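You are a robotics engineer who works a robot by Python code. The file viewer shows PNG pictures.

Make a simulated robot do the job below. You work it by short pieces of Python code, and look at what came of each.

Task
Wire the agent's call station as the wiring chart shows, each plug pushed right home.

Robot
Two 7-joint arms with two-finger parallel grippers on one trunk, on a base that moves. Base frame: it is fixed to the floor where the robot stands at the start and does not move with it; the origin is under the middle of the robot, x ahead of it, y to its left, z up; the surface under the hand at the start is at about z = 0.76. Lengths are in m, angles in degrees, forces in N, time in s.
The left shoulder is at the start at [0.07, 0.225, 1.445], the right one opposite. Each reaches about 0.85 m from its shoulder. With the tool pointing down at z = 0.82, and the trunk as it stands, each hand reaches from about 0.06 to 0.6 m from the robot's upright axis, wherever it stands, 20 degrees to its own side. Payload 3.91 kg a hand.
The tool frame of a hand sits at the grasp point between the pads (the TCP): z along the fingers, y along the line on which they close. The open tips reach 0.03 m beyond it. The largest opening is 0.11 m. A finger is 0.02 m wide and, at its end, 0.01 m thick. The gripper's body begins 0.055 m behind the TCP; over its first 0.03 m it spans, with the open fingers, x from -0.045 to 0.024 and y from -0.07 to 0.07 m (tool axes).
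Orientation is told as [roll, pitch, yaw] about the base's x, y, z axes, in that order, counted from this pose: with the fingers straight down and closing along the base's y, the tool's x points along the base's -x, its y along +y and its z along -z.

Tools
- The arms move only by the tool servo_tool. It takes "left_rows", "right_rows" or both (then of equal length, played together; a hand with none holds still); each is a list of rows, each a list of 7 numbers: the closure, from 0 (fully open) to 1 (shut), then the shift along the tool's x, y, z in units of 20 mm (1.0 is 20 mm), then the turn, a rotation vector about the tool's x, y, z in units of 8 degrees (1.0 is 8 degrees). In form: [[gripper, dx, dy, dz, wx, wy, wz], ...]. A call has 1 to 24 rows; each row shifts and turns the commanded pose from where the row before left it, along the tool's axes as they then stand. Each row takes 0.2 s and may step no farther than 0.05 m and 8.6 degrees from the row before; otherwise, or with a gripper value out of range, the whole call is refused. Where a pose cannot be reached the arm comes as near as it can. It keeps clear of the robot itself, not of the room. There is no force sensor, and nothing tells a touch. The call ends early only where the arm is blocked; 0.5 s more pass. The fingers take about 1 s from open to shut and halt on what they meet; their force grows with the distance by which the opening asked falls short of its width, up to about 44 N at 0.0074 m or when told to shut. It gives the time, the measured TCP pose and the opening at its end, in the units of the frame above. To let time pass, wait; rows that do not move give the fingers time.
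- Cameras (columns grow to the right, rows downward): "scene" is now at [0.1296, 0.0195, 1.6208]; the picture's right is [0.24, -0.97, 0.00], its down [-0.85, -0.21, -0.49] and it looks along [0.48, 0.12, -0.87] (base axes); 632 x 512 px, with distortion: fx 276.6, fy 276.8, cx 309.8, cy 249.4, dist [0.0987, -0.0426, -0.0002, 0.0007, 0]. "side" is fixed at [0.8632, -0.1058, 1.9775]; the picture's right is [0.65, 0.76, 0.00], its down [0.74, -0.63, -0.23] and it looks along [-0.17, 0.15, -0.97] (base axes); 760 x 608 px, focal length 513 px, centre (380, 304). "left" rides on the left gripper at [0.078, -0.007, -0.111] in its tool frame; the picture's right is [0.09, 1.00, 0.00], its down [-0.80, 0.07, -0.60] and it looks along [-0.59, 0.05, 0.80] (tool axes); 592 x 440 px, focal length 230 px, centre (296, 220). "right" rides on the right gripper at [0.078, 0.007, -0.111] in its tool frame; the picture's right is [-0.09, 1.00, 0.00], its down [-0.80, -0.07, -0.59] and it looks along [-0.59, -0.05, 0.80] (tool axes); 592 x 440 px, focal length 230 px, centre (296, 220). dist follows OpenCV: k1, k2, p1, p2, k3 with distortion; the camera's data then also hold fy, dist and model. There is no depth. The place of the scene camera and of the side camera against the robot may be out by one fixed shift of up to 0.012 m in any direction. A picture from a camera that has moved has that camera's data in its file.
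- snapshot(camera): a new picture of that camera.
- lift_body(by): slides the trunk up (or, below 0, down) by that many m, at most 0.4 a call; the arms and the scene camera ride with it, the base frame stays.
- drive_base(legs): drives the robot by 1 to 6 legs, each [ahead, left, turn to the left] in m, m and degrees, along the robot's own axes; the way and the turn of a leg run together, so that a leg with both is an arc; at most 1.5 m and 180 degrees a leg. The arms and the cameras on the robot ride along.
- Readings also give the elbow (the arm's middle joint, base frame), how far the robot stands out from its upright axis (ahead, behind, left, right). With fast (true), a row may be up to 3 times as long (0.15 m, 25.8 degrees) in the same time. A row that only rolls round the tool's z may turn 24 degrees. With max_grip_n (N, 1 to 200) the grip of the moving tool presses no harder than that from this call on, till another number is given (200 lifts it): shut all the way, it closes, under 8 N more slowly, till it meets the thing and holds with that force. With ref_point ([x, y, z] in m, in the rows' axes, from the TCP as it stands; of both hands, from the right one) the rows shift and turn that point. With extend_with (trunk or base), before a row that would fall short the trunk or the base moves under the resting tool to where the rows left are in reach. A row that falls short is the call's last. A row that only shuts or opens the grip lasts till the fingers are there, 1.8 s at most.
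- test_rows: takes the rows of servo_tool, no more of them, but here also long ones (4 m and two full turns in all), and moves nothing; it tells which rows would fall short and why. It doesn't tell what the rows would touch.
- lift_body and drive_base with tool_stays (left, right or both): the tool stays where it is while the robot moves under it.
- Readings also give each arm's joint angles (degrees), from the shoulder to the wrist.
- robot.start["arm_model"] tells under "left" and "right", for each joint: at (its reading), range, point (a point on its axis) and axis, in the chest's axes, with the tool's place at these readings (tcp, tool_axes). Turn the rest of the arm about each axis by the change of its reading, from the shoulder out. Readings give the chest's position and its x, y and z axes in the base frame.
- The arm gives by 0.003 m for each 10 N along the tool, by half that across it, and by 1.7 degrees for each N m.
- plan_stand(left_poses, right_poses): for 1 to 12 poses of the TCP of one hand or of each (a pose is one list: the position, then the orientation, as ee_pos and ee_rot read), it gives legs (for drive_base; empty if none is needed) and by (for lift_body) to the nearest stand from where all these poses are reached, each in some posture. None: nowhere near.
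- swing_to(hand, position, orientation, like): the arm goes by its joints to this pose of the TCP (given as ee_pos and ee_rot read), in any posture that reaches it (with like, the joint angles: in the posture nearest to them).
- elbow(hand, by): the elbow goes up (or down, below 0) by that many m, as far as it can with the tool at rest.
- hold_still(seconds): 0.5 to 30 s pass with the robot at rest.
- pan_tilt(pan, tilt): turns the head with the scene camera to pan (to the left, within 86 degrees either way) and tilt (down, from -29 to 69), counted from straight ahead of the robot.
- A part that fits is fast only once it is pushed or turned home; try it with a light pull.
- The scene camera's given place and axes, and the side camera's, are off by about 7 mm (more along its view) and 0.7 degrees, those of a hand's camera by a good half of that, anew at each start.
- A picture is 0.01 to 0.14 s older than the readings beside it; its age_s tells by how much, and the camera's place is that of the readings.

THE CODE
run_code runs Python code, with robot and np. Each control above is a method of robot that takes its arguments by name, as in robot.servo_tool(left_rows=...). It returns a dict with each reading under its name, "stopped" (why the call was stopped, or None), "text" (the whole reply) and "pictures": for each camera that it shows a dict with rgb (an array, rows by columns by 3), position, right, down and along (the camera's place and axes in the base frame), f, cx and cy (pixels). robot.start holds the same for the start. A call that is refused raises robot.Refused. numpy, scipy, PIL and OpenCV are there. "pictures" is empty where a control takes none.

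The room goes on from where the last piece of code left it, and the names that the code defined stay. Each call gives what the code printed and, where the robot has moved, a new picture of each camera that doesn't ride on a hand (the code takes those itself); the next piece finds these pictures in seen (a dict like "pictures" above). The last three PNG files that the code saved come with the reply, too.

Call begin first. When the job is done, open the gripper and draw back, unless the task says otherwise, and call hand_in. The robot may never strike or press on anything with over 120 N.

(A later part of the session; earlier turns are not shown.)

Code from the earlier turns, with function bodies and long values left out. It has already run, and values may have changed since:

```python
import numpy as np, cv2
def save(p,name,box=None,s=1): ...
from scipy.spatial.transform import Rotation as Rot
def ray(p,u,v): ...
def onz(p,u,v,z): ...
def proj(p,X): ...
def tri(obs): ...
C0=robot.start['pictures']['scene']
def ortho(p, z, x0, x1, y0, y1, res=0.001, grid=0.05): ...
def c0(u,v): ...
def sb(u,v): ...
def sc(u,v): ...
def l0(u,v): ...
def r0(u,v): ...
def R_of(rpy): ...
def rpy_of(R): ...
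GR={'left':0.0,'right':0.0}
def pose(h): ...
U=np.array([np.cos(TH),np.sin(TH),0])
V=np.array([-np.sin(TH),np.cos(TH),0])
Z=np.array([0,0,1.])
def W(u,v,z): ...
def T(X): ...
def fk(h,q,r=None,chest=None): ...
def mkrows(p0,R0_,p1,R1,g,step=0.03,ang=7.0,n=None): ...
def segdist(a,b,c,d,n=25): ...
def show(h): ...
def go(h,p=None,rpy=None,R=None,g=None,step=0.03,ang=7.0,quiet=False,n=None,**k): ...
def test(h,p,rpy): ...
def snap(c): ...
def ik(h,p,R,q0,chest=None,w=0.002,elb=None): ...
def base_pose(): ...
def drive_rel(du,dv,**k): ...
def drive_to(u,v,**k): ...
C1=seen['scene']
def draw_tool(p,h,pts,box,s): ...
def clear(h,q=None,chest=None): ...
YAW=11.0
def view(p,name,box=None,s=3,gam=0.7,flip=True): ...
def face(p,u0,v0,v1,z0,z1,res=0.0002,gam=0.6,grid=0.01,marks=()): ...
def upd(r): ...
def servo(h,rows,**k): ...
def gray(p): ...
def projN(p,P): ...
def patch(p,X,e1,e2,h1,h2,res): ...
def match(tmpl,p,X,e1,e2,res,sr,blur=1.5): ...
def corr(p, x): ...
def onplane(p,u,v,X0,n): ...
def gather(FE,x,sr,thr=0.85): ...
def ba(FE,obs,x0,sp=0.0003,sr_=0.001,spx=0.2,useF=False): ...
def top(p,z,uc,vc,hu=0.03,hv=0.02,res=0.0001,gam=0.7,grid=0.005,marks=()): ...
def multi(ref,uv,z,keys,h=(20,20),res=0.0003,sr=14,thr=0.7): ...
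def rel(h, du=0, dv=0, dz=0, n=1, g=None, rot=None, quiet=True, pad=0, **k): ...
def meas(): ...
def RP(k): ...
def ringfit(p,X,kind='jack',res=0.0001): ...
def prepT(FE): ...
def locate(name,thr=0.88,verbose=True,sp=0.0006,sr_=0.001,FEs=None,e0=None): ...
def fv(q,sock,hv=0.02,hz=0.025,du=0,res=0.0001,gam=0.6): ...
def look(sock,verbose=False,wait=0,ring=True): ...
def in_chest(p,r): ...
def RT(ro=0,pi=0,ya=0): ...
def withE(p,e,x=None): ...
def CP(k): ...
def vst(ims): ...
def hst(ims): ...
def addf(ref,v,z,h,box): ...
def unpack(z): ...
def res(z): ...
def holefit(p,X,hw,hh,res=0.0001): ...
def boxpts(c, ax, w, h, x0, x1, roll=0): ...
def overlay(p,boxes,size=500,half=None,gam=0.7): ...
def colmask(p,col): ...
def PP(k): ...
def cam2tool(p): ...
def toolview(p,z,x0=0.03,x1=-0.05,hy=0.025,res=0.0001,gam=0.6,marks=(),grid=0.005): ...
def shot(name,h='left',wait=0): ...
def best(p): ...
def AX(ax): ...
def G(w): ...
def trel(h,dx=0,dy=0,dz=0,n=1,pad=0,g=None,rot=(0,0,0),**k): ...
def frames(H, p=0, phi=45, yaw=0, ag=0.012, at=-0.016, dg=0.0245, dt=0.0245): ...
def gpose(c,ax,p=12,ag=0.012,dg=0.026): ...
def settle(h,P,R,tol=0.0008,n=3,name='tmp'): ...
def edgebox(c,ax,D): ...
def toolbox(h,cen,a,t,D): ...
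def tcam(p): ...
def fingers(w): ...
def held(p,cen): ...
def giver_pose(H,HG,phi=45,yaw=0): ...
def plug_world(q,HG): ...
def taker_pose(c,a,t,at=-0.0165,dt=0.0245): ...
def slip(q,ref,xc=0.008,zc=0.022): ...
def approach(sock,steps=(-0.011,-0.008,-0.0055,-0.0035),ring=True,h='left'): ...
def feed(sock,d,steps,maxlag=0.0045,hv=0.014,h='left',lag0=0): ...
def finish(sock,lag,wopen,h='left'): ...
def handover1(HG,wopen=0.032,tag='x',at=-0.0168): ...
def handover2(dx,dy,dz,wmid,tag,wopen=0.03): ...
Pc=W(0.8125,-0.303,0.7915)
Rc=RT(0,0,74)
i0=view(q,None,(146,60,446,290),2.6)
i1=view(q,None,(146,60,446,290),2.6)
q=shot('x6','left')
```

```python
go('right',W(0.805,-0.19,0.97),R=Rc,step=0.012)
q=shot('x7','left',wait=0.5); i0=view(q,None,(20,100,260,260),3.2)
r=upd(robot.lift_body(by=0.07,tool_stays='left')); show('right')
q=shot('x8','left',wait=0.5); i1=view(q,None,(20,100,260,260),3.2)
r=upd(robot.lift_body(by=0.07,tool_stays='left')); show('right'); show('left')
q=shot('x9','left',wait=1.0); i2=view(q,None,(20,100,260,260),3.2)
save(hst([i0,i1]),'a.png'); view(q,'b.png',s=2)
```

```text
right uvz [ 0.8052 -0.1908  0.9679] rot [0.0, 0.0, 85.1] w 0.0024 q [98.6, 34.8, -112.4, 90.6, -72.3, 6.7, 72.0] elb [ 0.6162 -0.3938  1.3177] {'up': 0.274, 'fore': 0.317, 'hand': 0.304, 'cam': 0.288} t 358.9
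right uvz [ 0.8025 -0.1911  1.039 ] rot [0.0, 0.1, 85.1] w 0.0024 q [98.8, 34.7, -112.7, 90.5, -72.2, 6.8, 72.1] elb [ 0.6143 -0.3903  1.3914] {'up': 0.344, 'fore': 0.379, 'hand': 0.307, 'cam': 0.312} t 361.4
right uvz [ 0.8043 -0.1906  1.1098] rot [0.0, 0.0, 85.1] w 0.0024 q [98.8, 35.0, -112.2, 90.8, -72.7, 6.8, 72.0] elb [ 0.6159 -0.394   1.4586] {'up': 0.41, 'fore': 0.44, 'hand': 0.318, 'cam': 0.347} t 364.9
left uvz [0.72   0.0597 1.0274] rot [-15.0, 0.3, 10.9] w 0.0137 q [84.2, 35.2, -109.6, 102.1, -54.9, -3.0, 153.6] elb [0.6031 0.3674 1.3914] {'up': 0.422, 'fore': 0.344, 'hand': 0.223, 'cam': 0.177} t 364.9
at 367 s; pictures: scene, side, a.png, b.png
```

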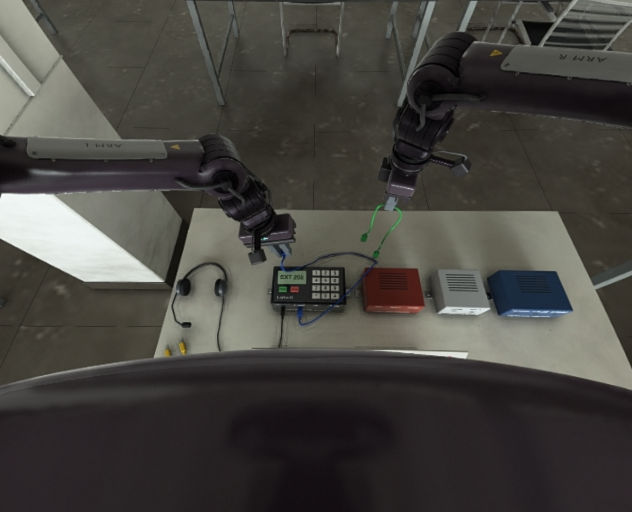

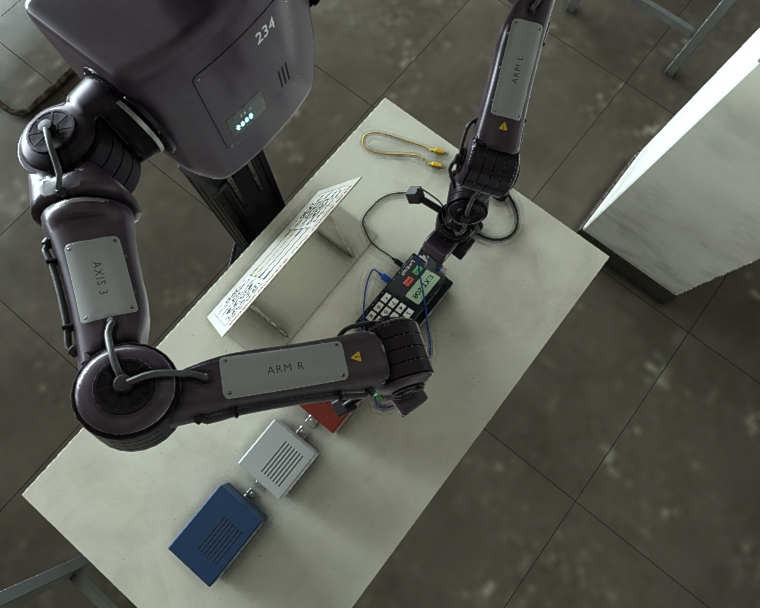

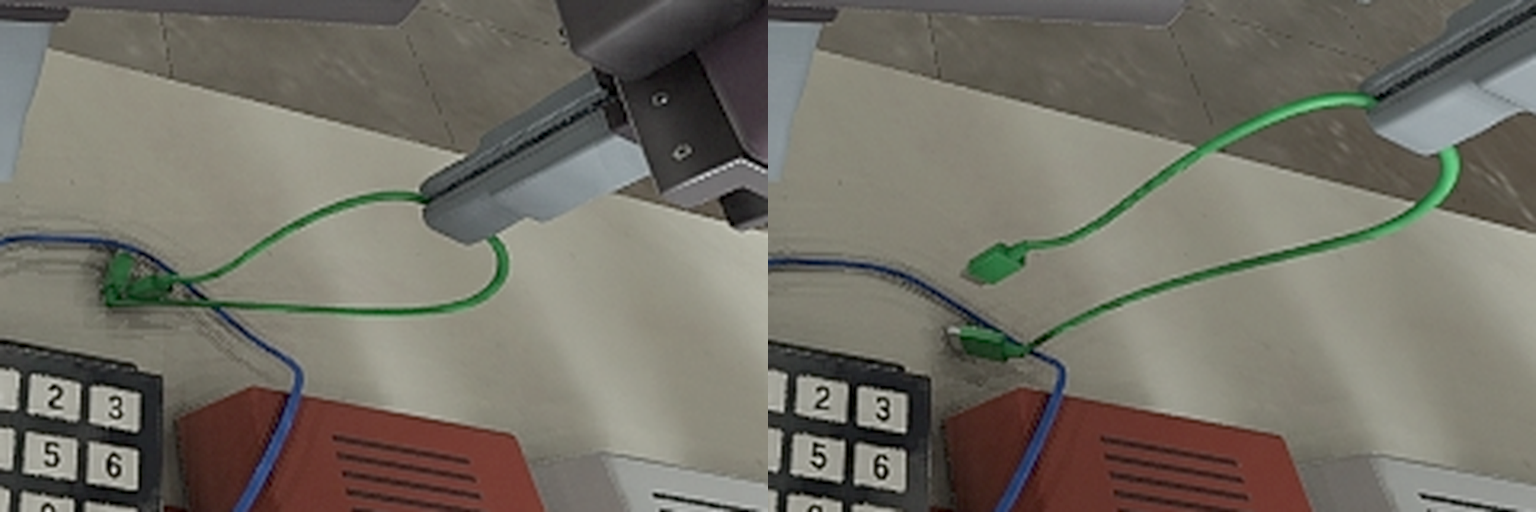

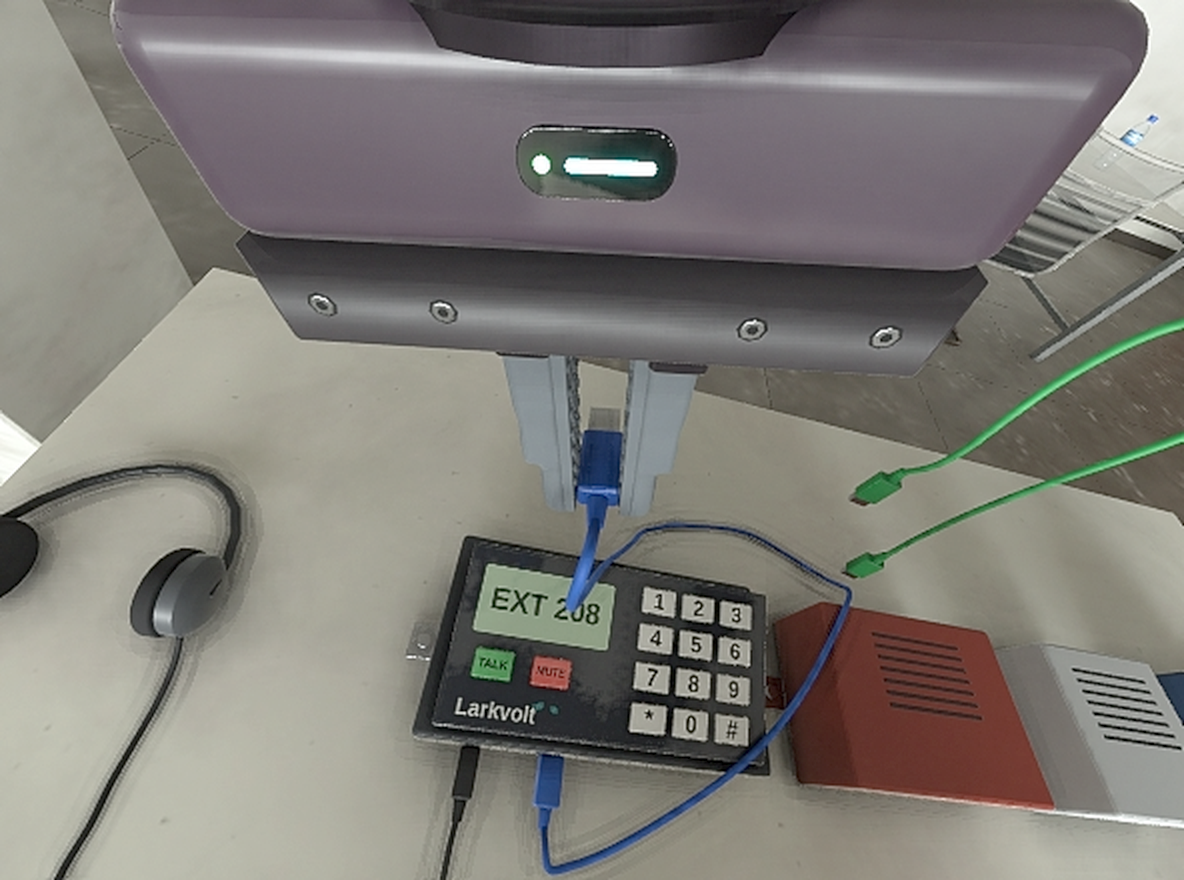

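```python
print(T(onz(C1,587,219,0.76)),T(onz(C1,632,335,0.76)))
print('low plug',T(tri([(CP('x9'),592-852/2,440-570/2),(seen['scene'],375,257)])[0]))
def RW(tu=0,tv=0,ya=0):
    # yaw first, then lean the fingers towards +u (tu) and +v (tv), degrees
    return Rot.from_rotvec(np.radians(-tu*V+tv*U)).as_matrix()@RT(0,0,ya)
def testpath(h,wps):
    p0,R0_=pose(h); rows=[]
    for p,R in wps:
        rows+=mkrows(p0,R0_,p,R,GR[h],n=24//len(wps)); p0,R0_=p,R
    print(robot.test_rows(**{h+'_rows':rows})['text'])
wps=[(W(0.80,-0.30,1.16),RW(10,0,74)),(W(0.62,-0.47,1.16),RW(15,-8,80)),(W(0.44,-0.47,1.14),RW(12,-8,85)),(W(0.43,-0.48,1.05),RW(0,0,90))]
testpath('right',wps)
```

```text
[ 0.9128 -1.1648  0.76  ] [ 0.514  -1.1208  0.76  ]
low plug [ 0.7965 -0.2114  0.8283]
right hand would fall short: row 18 (row 18: joint 2, 4, 5 at its end (1 is at the shoulder); short by 0.026 m and 1.0 degrees; another posture of the arm reaches the last pose; with extend_with the robot looks for a place from which the rows are in reach)
at 371 s; pictures: scene, side
```

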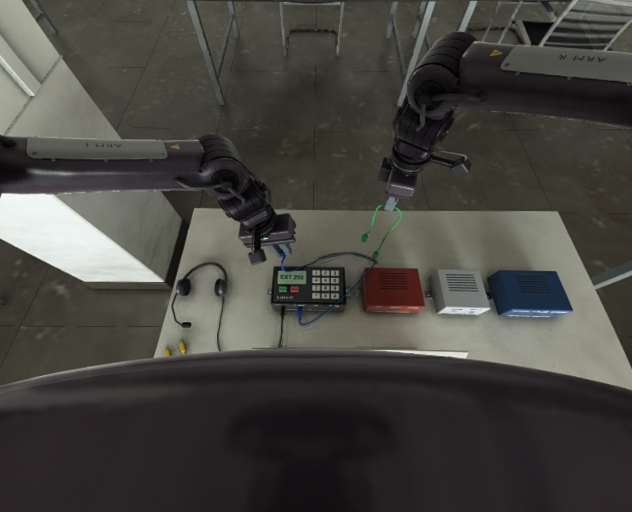

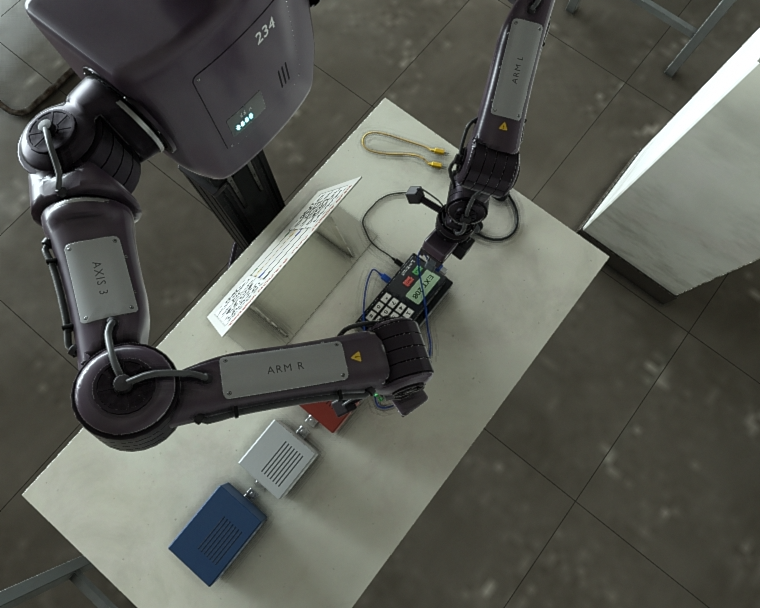

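```python
go('right',W(0.81,-0.25,1.16),R=RW(10,0,74),step=0.015)
drive_to(0.185,-0.10); show('left'); show('right')
wps=[(W(0.60,-0.50,1.155),RW(12,-6,80)),(W(0.44,-0.50,1.09),RW(8,-5,85))]
testpath('right',wps)
for p,R in wps: go('right',p,R=R,step=0.015)
upd(robot.hold_still(seconds=1.5))
q=shot('y0','right'); view(q,'a.png',s=2)
```

```text
right uvz [ 0.81   -0.2495  1.1602] rot [-9.5, -2.8, 85.3] w 0.0024 q [105.9, 48.9, -112.2, 101.7, -71.8, 0.1, 68.6] elb [ 0.566  -0.4516  1.4805] {'up': 0.419, 'fore': 0.454, 'hand': 0.34, 'cam': 0.364} t 373.3
base uv [ 0.1829 -0.1017] 11.9 [0.1967, -0.0641, 11.8]
left uvz [ 0.616  -0.0228  1.0302] rot [-15.1, 0.0, 11.1] w 0.0137 q [83.8, 35.2, -109.7, 101.7, -54.4, -3.0, 153.2] elb [0.5019 0.2871 1.3945] {'up': 0.406, 'fore': 0.286, 'hand': 0.119, 'cam': 0.122} t 375.5
right uvz [ 0.7077 -0.3316  1.1598] rot [-9.6, -2.7, 85.4] w 0.0024 q [105.8, 48.7, -112.2, 101.5, -71.8, -0.1, 68.6] elb [ 0.4636 -0.5324  1.4786] {'up': 0.454, 'fore': 0.426, 'hand': 0.25, 'cam': 0.311} t 375.5
every row is in reach
right uvz [ 0.6007 -0.4993  1.1549] rot [-13.0, 3.9, 90.5] w 0.0024 q [110.0, 86.2, -113.5, 118.3, -79.1, -12.3, 42.0] elb [ 0.3005 -0.6193  1.4358] {'up': 0.464, 'fore': 0.421, 'hand': 0.239, 'cam': 0.358} t 379.4
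right uvz [ 0.4392 -0.5     1.09  ] rot [-8.3, 4.1, 95.7] w 0.0024 q [94.5, 115.3, -114.2, 137.2, -71.3, -23.5, 24.4] elb [ 0.1509 -0.604   1.4137] {'up': 0.469, 'fore': 0.377, 'hand': 0.192, 'cam': 0.324} t 382.4
at 385 s; pictures: scene, side, a.png
```

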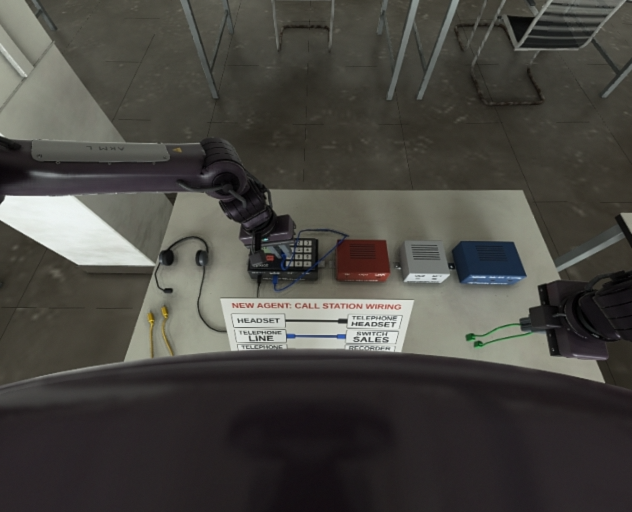

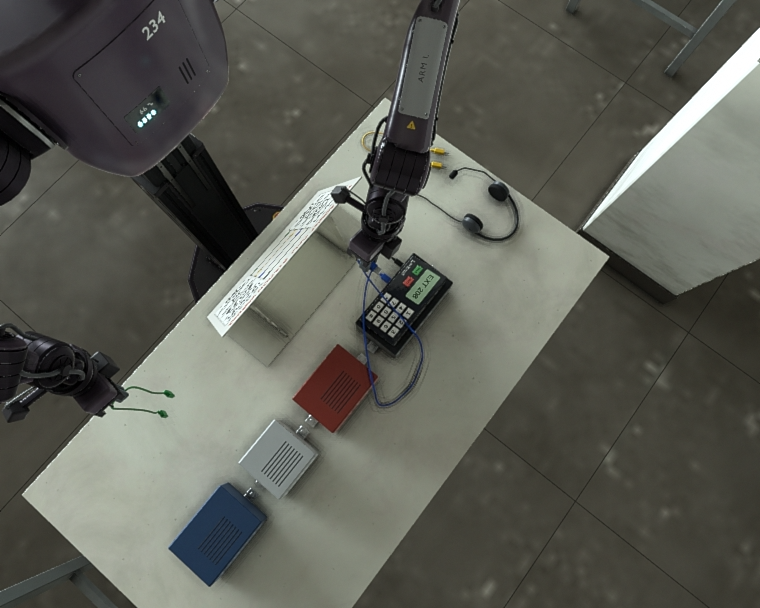

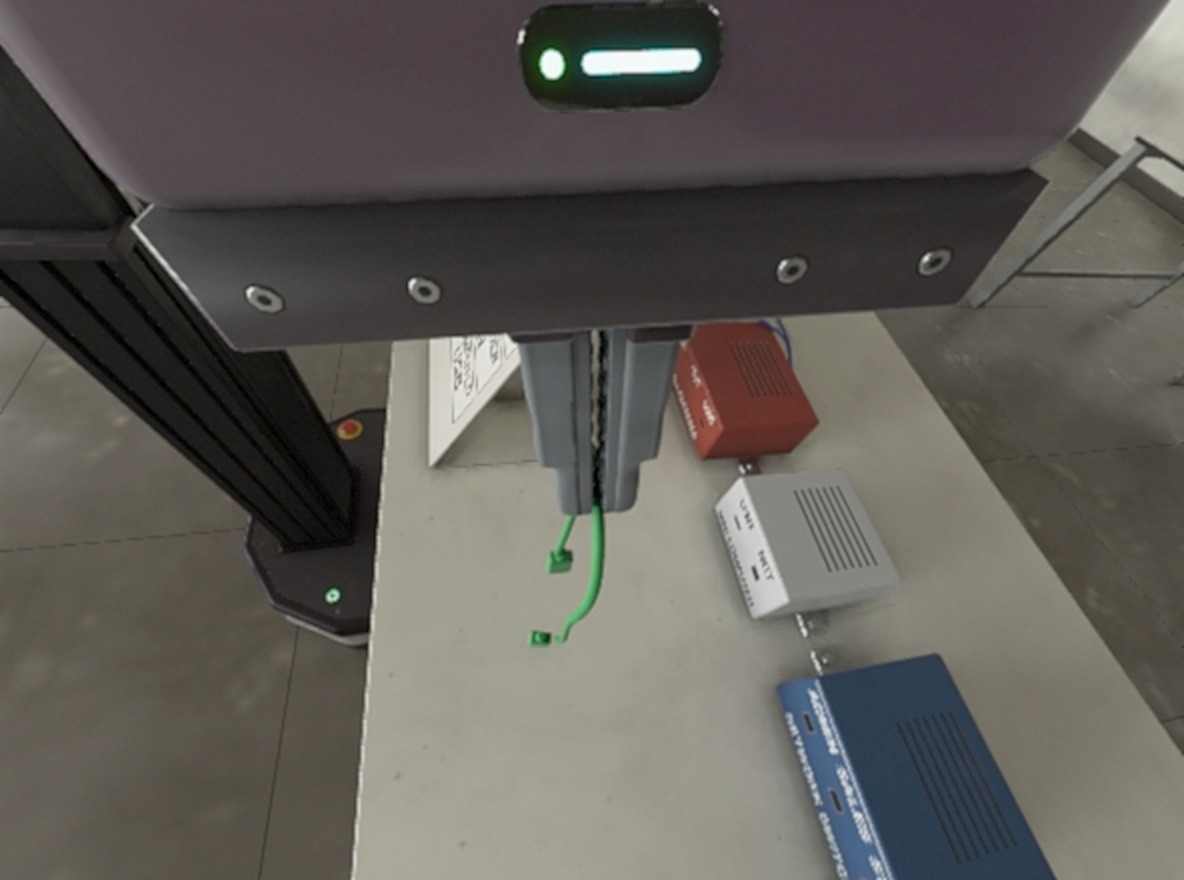

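```python
Rl=RT(0,0,85)
go('right',W(0.43,-0.45,1.05),R=RW(5,-3,85),step=0.01)
go('right',W(0.43,-0.49,1.02),R=RW(3,-2,85),step=0.008)
go('right',W(0.43,-0.56,0.97),R=Rl,step=0.01)
go('right',W(0.42,-0.63,0.91),R=Rl,step=0.01)
go('right',W(0.42,-0.67,0.85),R=Rl,step=0.01)
q=shot('y1','right',wait=0.5); view(q,'a.png',s=2)
S=snap('side'); view(S,'b.png',(40,320,260,520),5,flip=False)
```

```text
right uvz [ 0.431  -0.4498  1.0496] rot [-5.3, 2.6, 96.2] w 0.0024 q [86.5, 104.1, -117.3, 138.7, -64.6, -27.2, 34.4] elb [ 0.2029 -0.6193  1.415 ] {'up': 0.458, 'fore': 0.321, 'hand': 0.141, 'cam': 0.266} t 390.7
right uvz [ 0.4305 -0.4892  1.0189] rot [-2.9, 2.0, 96.1] w 0.0023 q [87.3, 104.6, -124.3, 128.3, -56.7, -24.4, 22.4] elb [ 0.2018 -0.6174  1.4249] {'up': 0.469, 'fore': 0.319, 'hand': 0.177, 'cam': 0.286} t 392.7
right uvz [ 0.4286 -0.5606  0.9693] rot [-0.2, -0.4, 95.9] w 0.0023 q [81.7, 100.8, -126.5, 111.1, -46.4, -13.0, 10.5] elb [ 0.222  -0.6223  1.4292] {'up': 0.47, 'fore': 0.332, 'hand': 0.246, 'cam': 0.338} t 395.2
right uvz [ 0.418  -0.6298  0.9109] rot [-0.1, 0.0, 95.9] w 0.0022 q [73.3, 92.9, -130.3, 94.1, -32.7, -2.8, 5.5] elb [ 0.2575 -0.6223  1.4172] {'up': 0.466, 'fore': 0.35, 'hand': 0.315, 'cam': 0.402} t 397.8
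right uvz [ 0.4227 -0.6711  0.8515] rot [-0.3, 0.1, 95.9] w 0.0022 q [54.1, 80.3, -123.1, 76.4, -21.0, 6.8, 9.0] elb [ 0.3094 -0.6147  1.3809] {'up': 0.45, 'fore': 0.354, 'hand': 0.346, 'cam': 0.445} t 400.5
at 401 s; pictures: scene, side, a.png, b.png
```

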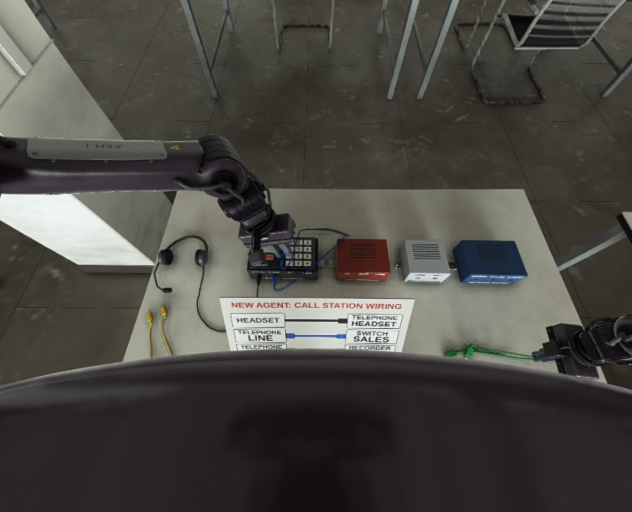

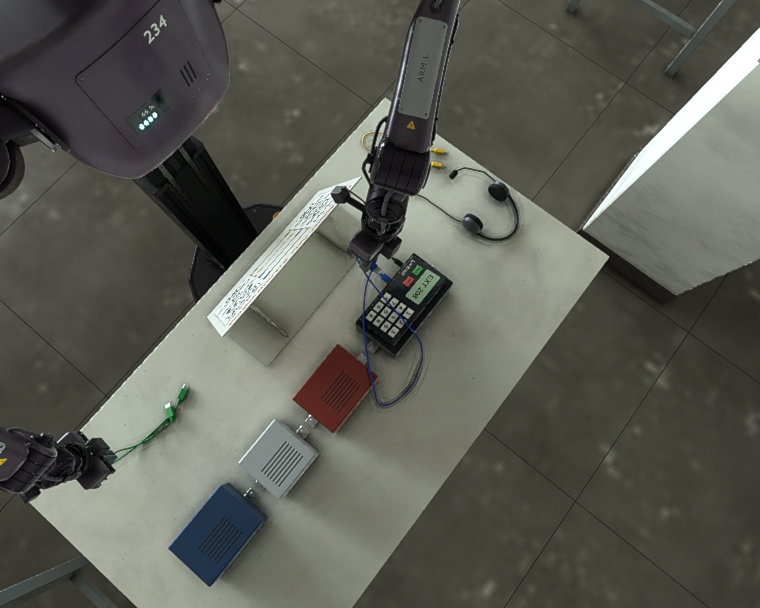

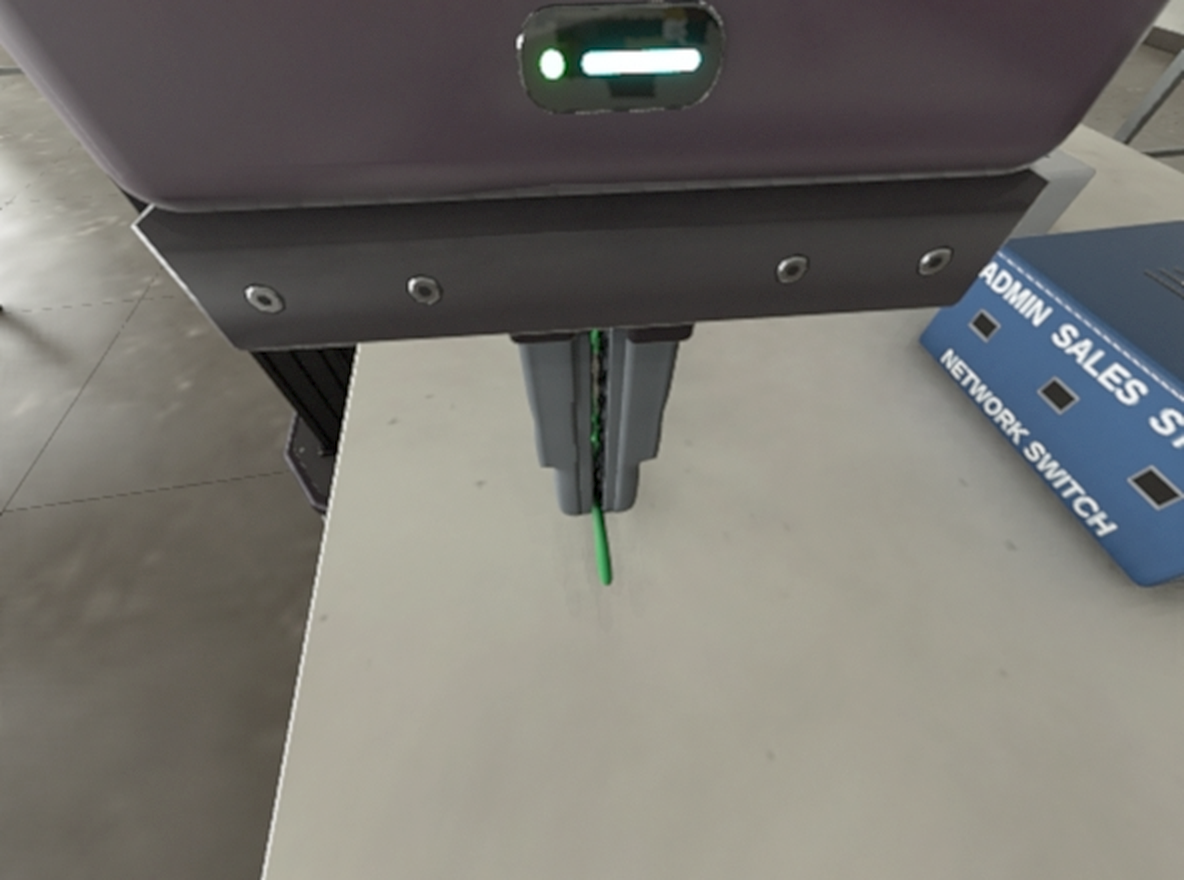

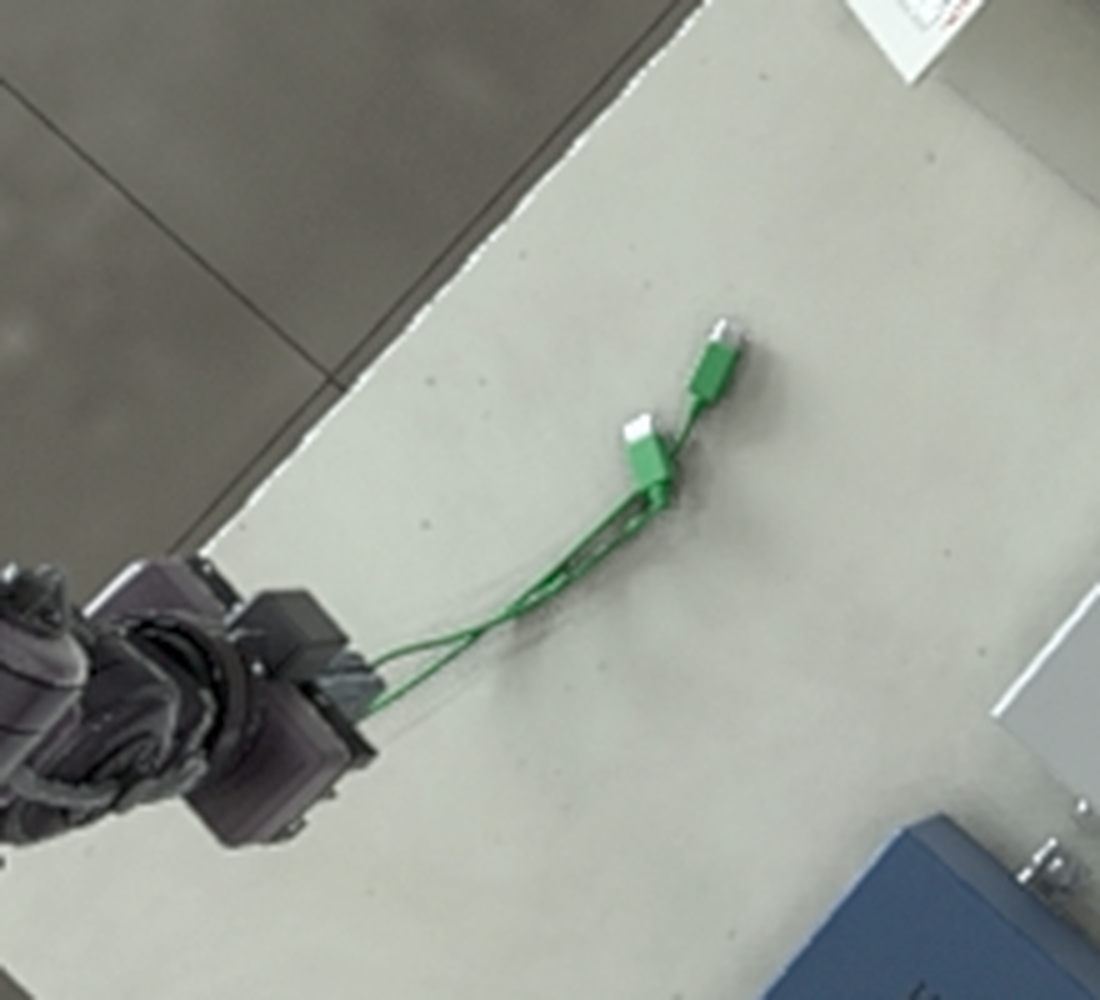

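```python
go('right',W(0.395,-0.68,0.825),R=Rl,step=0.008)
go('right',W(0.378,-0.685,0.797),R=Rl,step=0.006)
rel('right',g=G(0.02),pad=3)
go('right',W(0.378,-0.685,0.84),R=Rl,step=0.012)
go('right',W(0.41,-0.53,0.90),R=Rl,g=G(0.07),step=0.025)
q=shot('y2','right',wait=0.5); view(q,'a.png',s=2)
save(top(q,0.768,0.42,-0.52,0.07,0.11,res=0.00017,grid=0.01),'b.png')
```

```text
right uvz [ 0.3935 -0.6807  0.824 ] rot [0.4, -0.1, 95.9] w 0.0022 q [47.2, 76.4, -124.5, 70.8, -13.7, 9.6, 11.6] elb [ 0.315  -0.6094  1.3586] {'up': 0.442, 'fore': 0.362, 'hand': 0.359, 'cam': 0.464} t 402.5
right uvz [ 0.3776 -0.684   0.7972] rot [-0.1, 0.3, 95.8] w 0.0022 q [40.5, 71.9, -124.4, 65.1, -7.4, 10.6, 14.8] elb [ 0.3236 -0.6035  1.3387] {'up': 0.429, 'fore': 0.364, 'hand': 0.365, 'cam': 0.477} t 404.2
right uvz [ 0.3787 -0.6858  0.8413] rot [-0.4, 0.2, 95.9] w 0.0201 q [47.0, 81.4, -123.0, 75.4, -13.8, 8.0, 8.7] elb [ 0.2996 -0.6199  1.3741] {'up': 0.452, 'fore': 0.374, 'hand': 0.369, 'cam': 0.469} t 407.0
right uvz [ 0.4091 -0.5313  0.9007] rot [-0.2, -0.1, 95.9] w 0.0698 q [52.9, 89.1, -113.8, 107.4, -29.9, -15.7, 15.3] elb [ 0.2747 -0.6223  1.4074] {'up': 0.461, 'fore': 0.275, 'hand': 0.23, 'cam': 0.309} t 408.9
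at 409 s; pictures: scene, side, a.png, b.png
```

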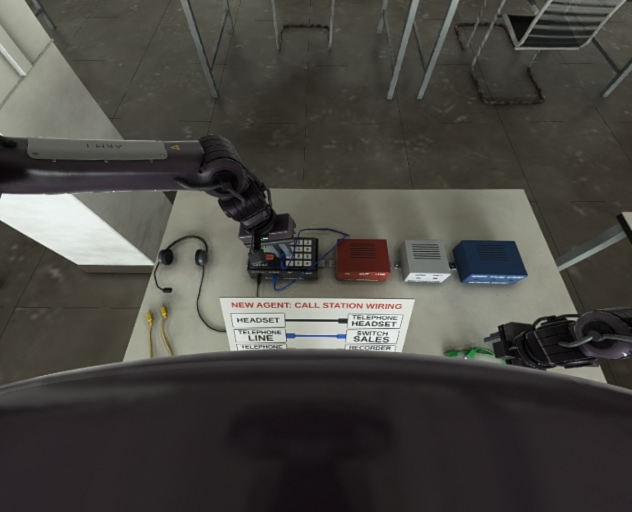

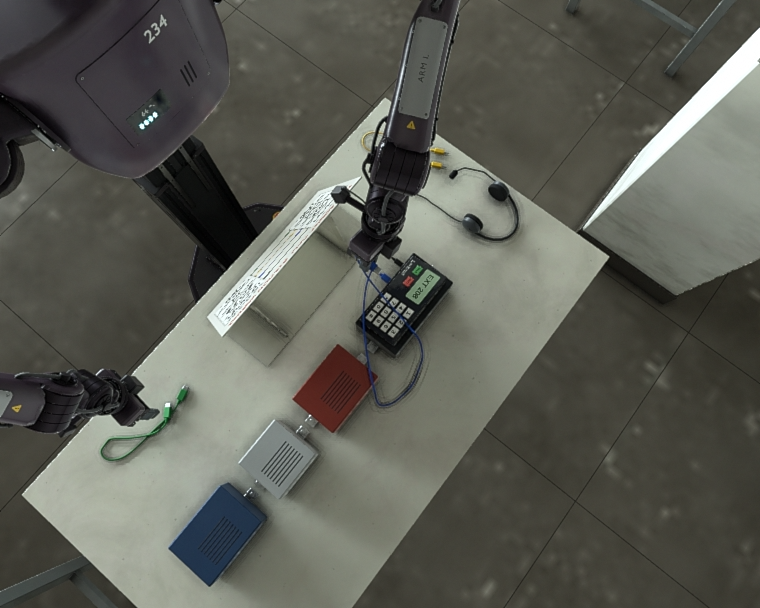

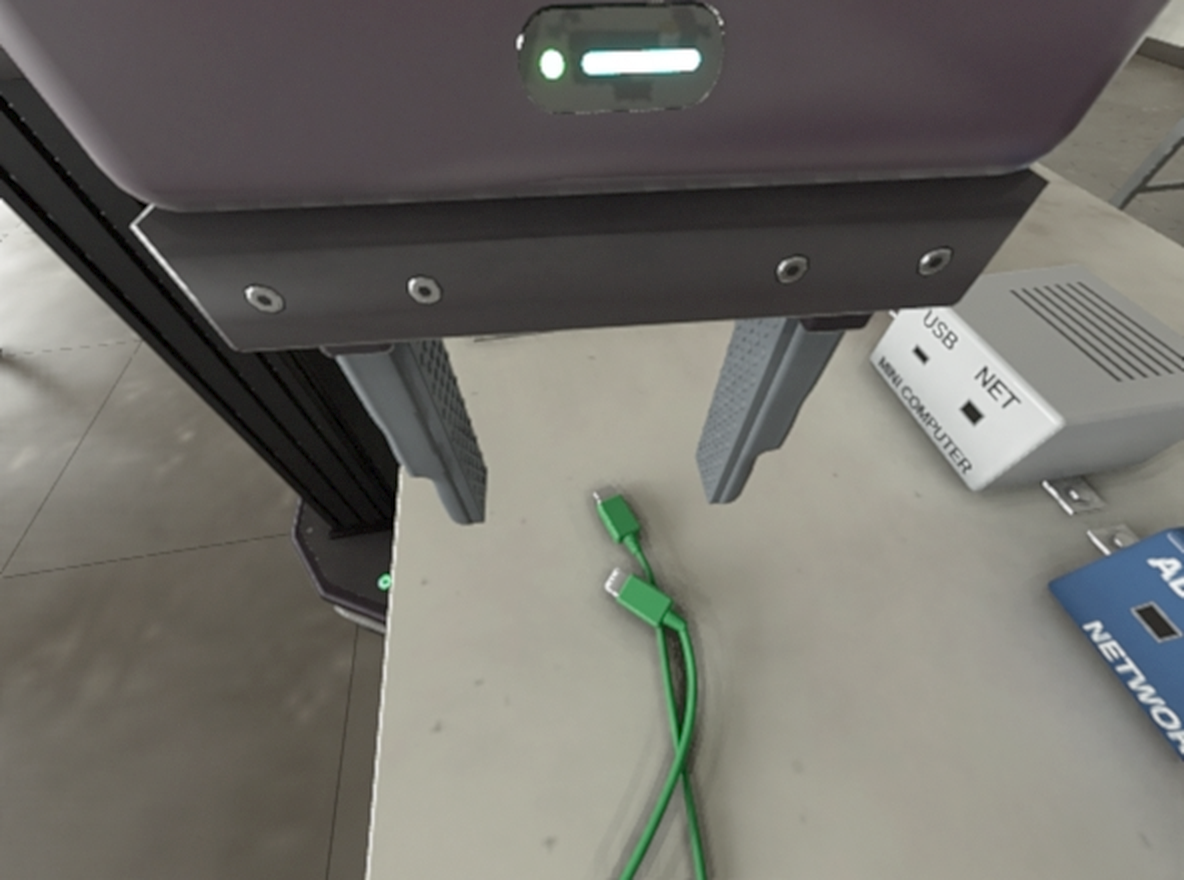

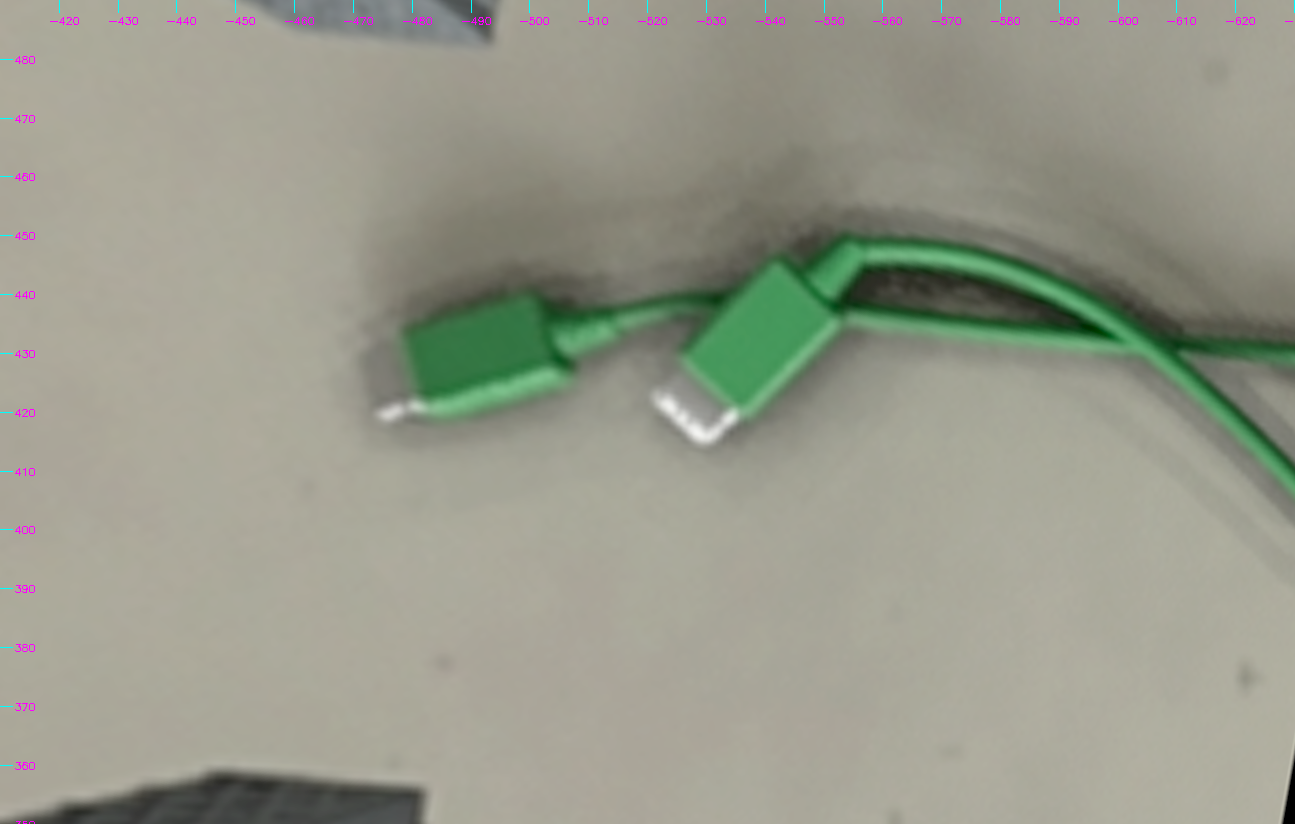

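```python
go('right',W(0.52,-0.48,1.05),R=RT(0,0,50),step=0.03)
go('right',W(0.58,-0.42,1.15),R=RW(8,0,25),step=0.03)
def chest_at(u,v,hd,z):
    A=Rot.from_euler('z',YAW+hd,degrees=True).as_matrix(); return (W(u,v,z)+A@np.array([0.005,0,0]),A)
for u,v,hd,z in [(0.20,-0.52,0,1.44),(0.22,-0.55,0,1.44),(0.16,-0.6,0,1.42),(0.16,-0.575,-20,1.44),(0.2,-0.52,-20,1.44),(0.2,-0.5,-35,1.44),(0.25,-0.55,0,1.40)]:
    ch=chest_at(u,v,hd,z)
    qq,e,an=ik('left',W(0.626,-0.645,0.82),RT(),[60,10,-112,60,-50,-15,140],chest=ch); print(u,v,hd,z,qq.round(0),round(e,4))
# table leg
print(T(onz(C0,480,367,0)),T(onz(seen['scene'],255,325,0)))
view(C0,'a.png',(440,300,632,420),6,flip=False)
```

```text
right uvz [ 0.5236 -0.48    1.0509] rot [0.2, 0.1, 61.0] w 0.0698 q [69.3, 87.6, -91.8, 117.9, -70.3, -11.1, 69.1] elb [ 0.2917 -0.6206  1.4129] {'up': 0.461, 'fore': 0.333, 'hand': 0.156, 'cam': 0.266} t 411.2
right uvz [ 0.5783 -0.4201  1.1491] rot [-3.3, -7.4, 35.9] w 0.0698 q [75.9, 80.9, -79.0, 125.0, -82.9, -9.3, 109.2] elb [ 0.3254 -0.6151  1.4173] {'up': 0.461, 'fore': 0.4, 'hand': 0.172, 'cam': 0.263} t 412.8
0.2 -0.52 0 1.44 [ 32. -23. -45.  20. -15. -57.  62.] 0.0025
0.22 -0.55 0 1.44 [  46.  -23. -102.   17.  -53.  -17.  128.] 0.0001
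0.16 -0.6 0 1.42 [  54.  -20. -120.   19.  -54.    3.  138.] 0.0
0.16 -0.575 -20 1.44 [  55.   10. -107.   48.  -51.  -12.  149.] 0.0
0.2 -0.52 -20 1.44 [  53.    2. -106.   44.  -52.  -15.  153.] 0.0
0.2 -0.5 -35 1.44 [  53.   20. -103.   60.  -50.  -18.  163.] 0.0
0.25 -0.55 0 1.4 [  54.  -12. -109.   48.  -59.  -19.  150.] 0.0
[ 0.3743 -0.8897  0.    ] [0.6668 0.22   0.    ]
at 413 s; pictures: scene, side, a.png
```

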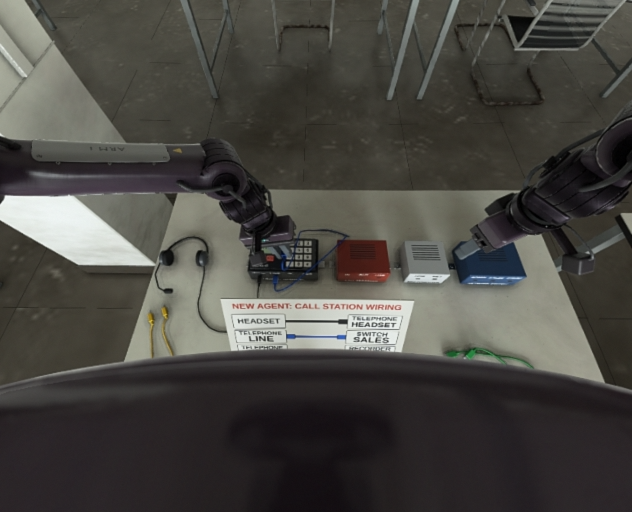

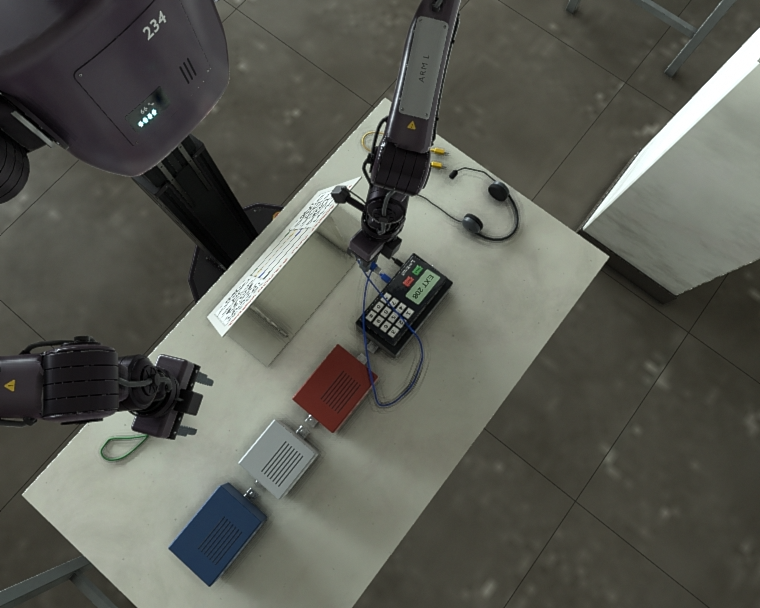

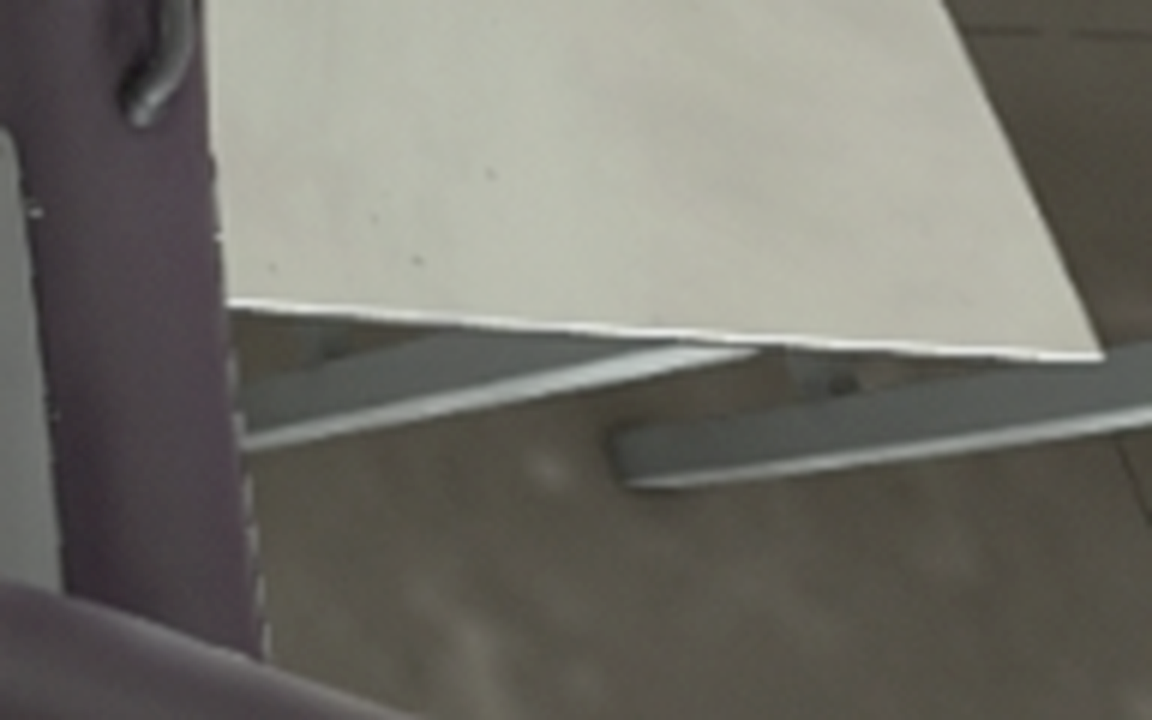

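```python
go('left',W(0.615,-0.02,1.20),R=RT(-15,0,0),step=0.015)
drive_to(0.15,-0.30); show('left')
S=snap('side'); i1=view(S,None,(200,230,460,520),3,flip=False)
drive_to(0.15,-0.46); show('left')
S=snap('side'); i2=view(S,None,(200,230,460,520),3,flip=False)
save(hst([i1,i2]),'a.png')
q=shot('x0','left',wait=0.5); view(q,'b.png',s=2)
```

```text
left uvz [ 0.6133 -0.0191  1.1994] rot [-15.2, 0.0, 11.1] w 0.0137 q [101.3, 40.3, -98.7, 113.4, -70.6, 11.7, 164.4] elb [0.4848 0.311  1.4761] {'up': 0.46, 'fore': 0.44, 'hand': 0.208, 'cam': 0.29} t 415.5
base uv [ 0.1515 -0.3021] 12.0 [0.2108, -0.2649, 12.0]
left uvz [ 0.5833 -0.2199  1.1988] rot [-15.0, 0.0, 11.2] w 0.0137 q [101.3, 40.2, -98.7, 113.3, -70.6, 11.6, 164.4] elb [0.4547 0.1105 1.4758] {'up': 0.449, 'fore': 0.434, 'hand': 0.192, 'cam': 0.288} t 417.8
base uv [ 0.151  -0.4584] 12.0 [0.2341, -0.4196, 12.2]
left uvz [ 0.5825 -0.3775  1.1984] rot [-15.0, 0.1, 11.2] w 0.0137 q [101.2, 40.2, -98.7, 113.3, -70.6, 11.6, 164.3] elb [ 0.4533 -0.0456  1.475 ] {'up': 0.449, 'fore': 0.433, 'hand': 0.197, 'cam': 0.288} t 419.9
at 420 s; pictures: scene, side, a.png, b.png
```

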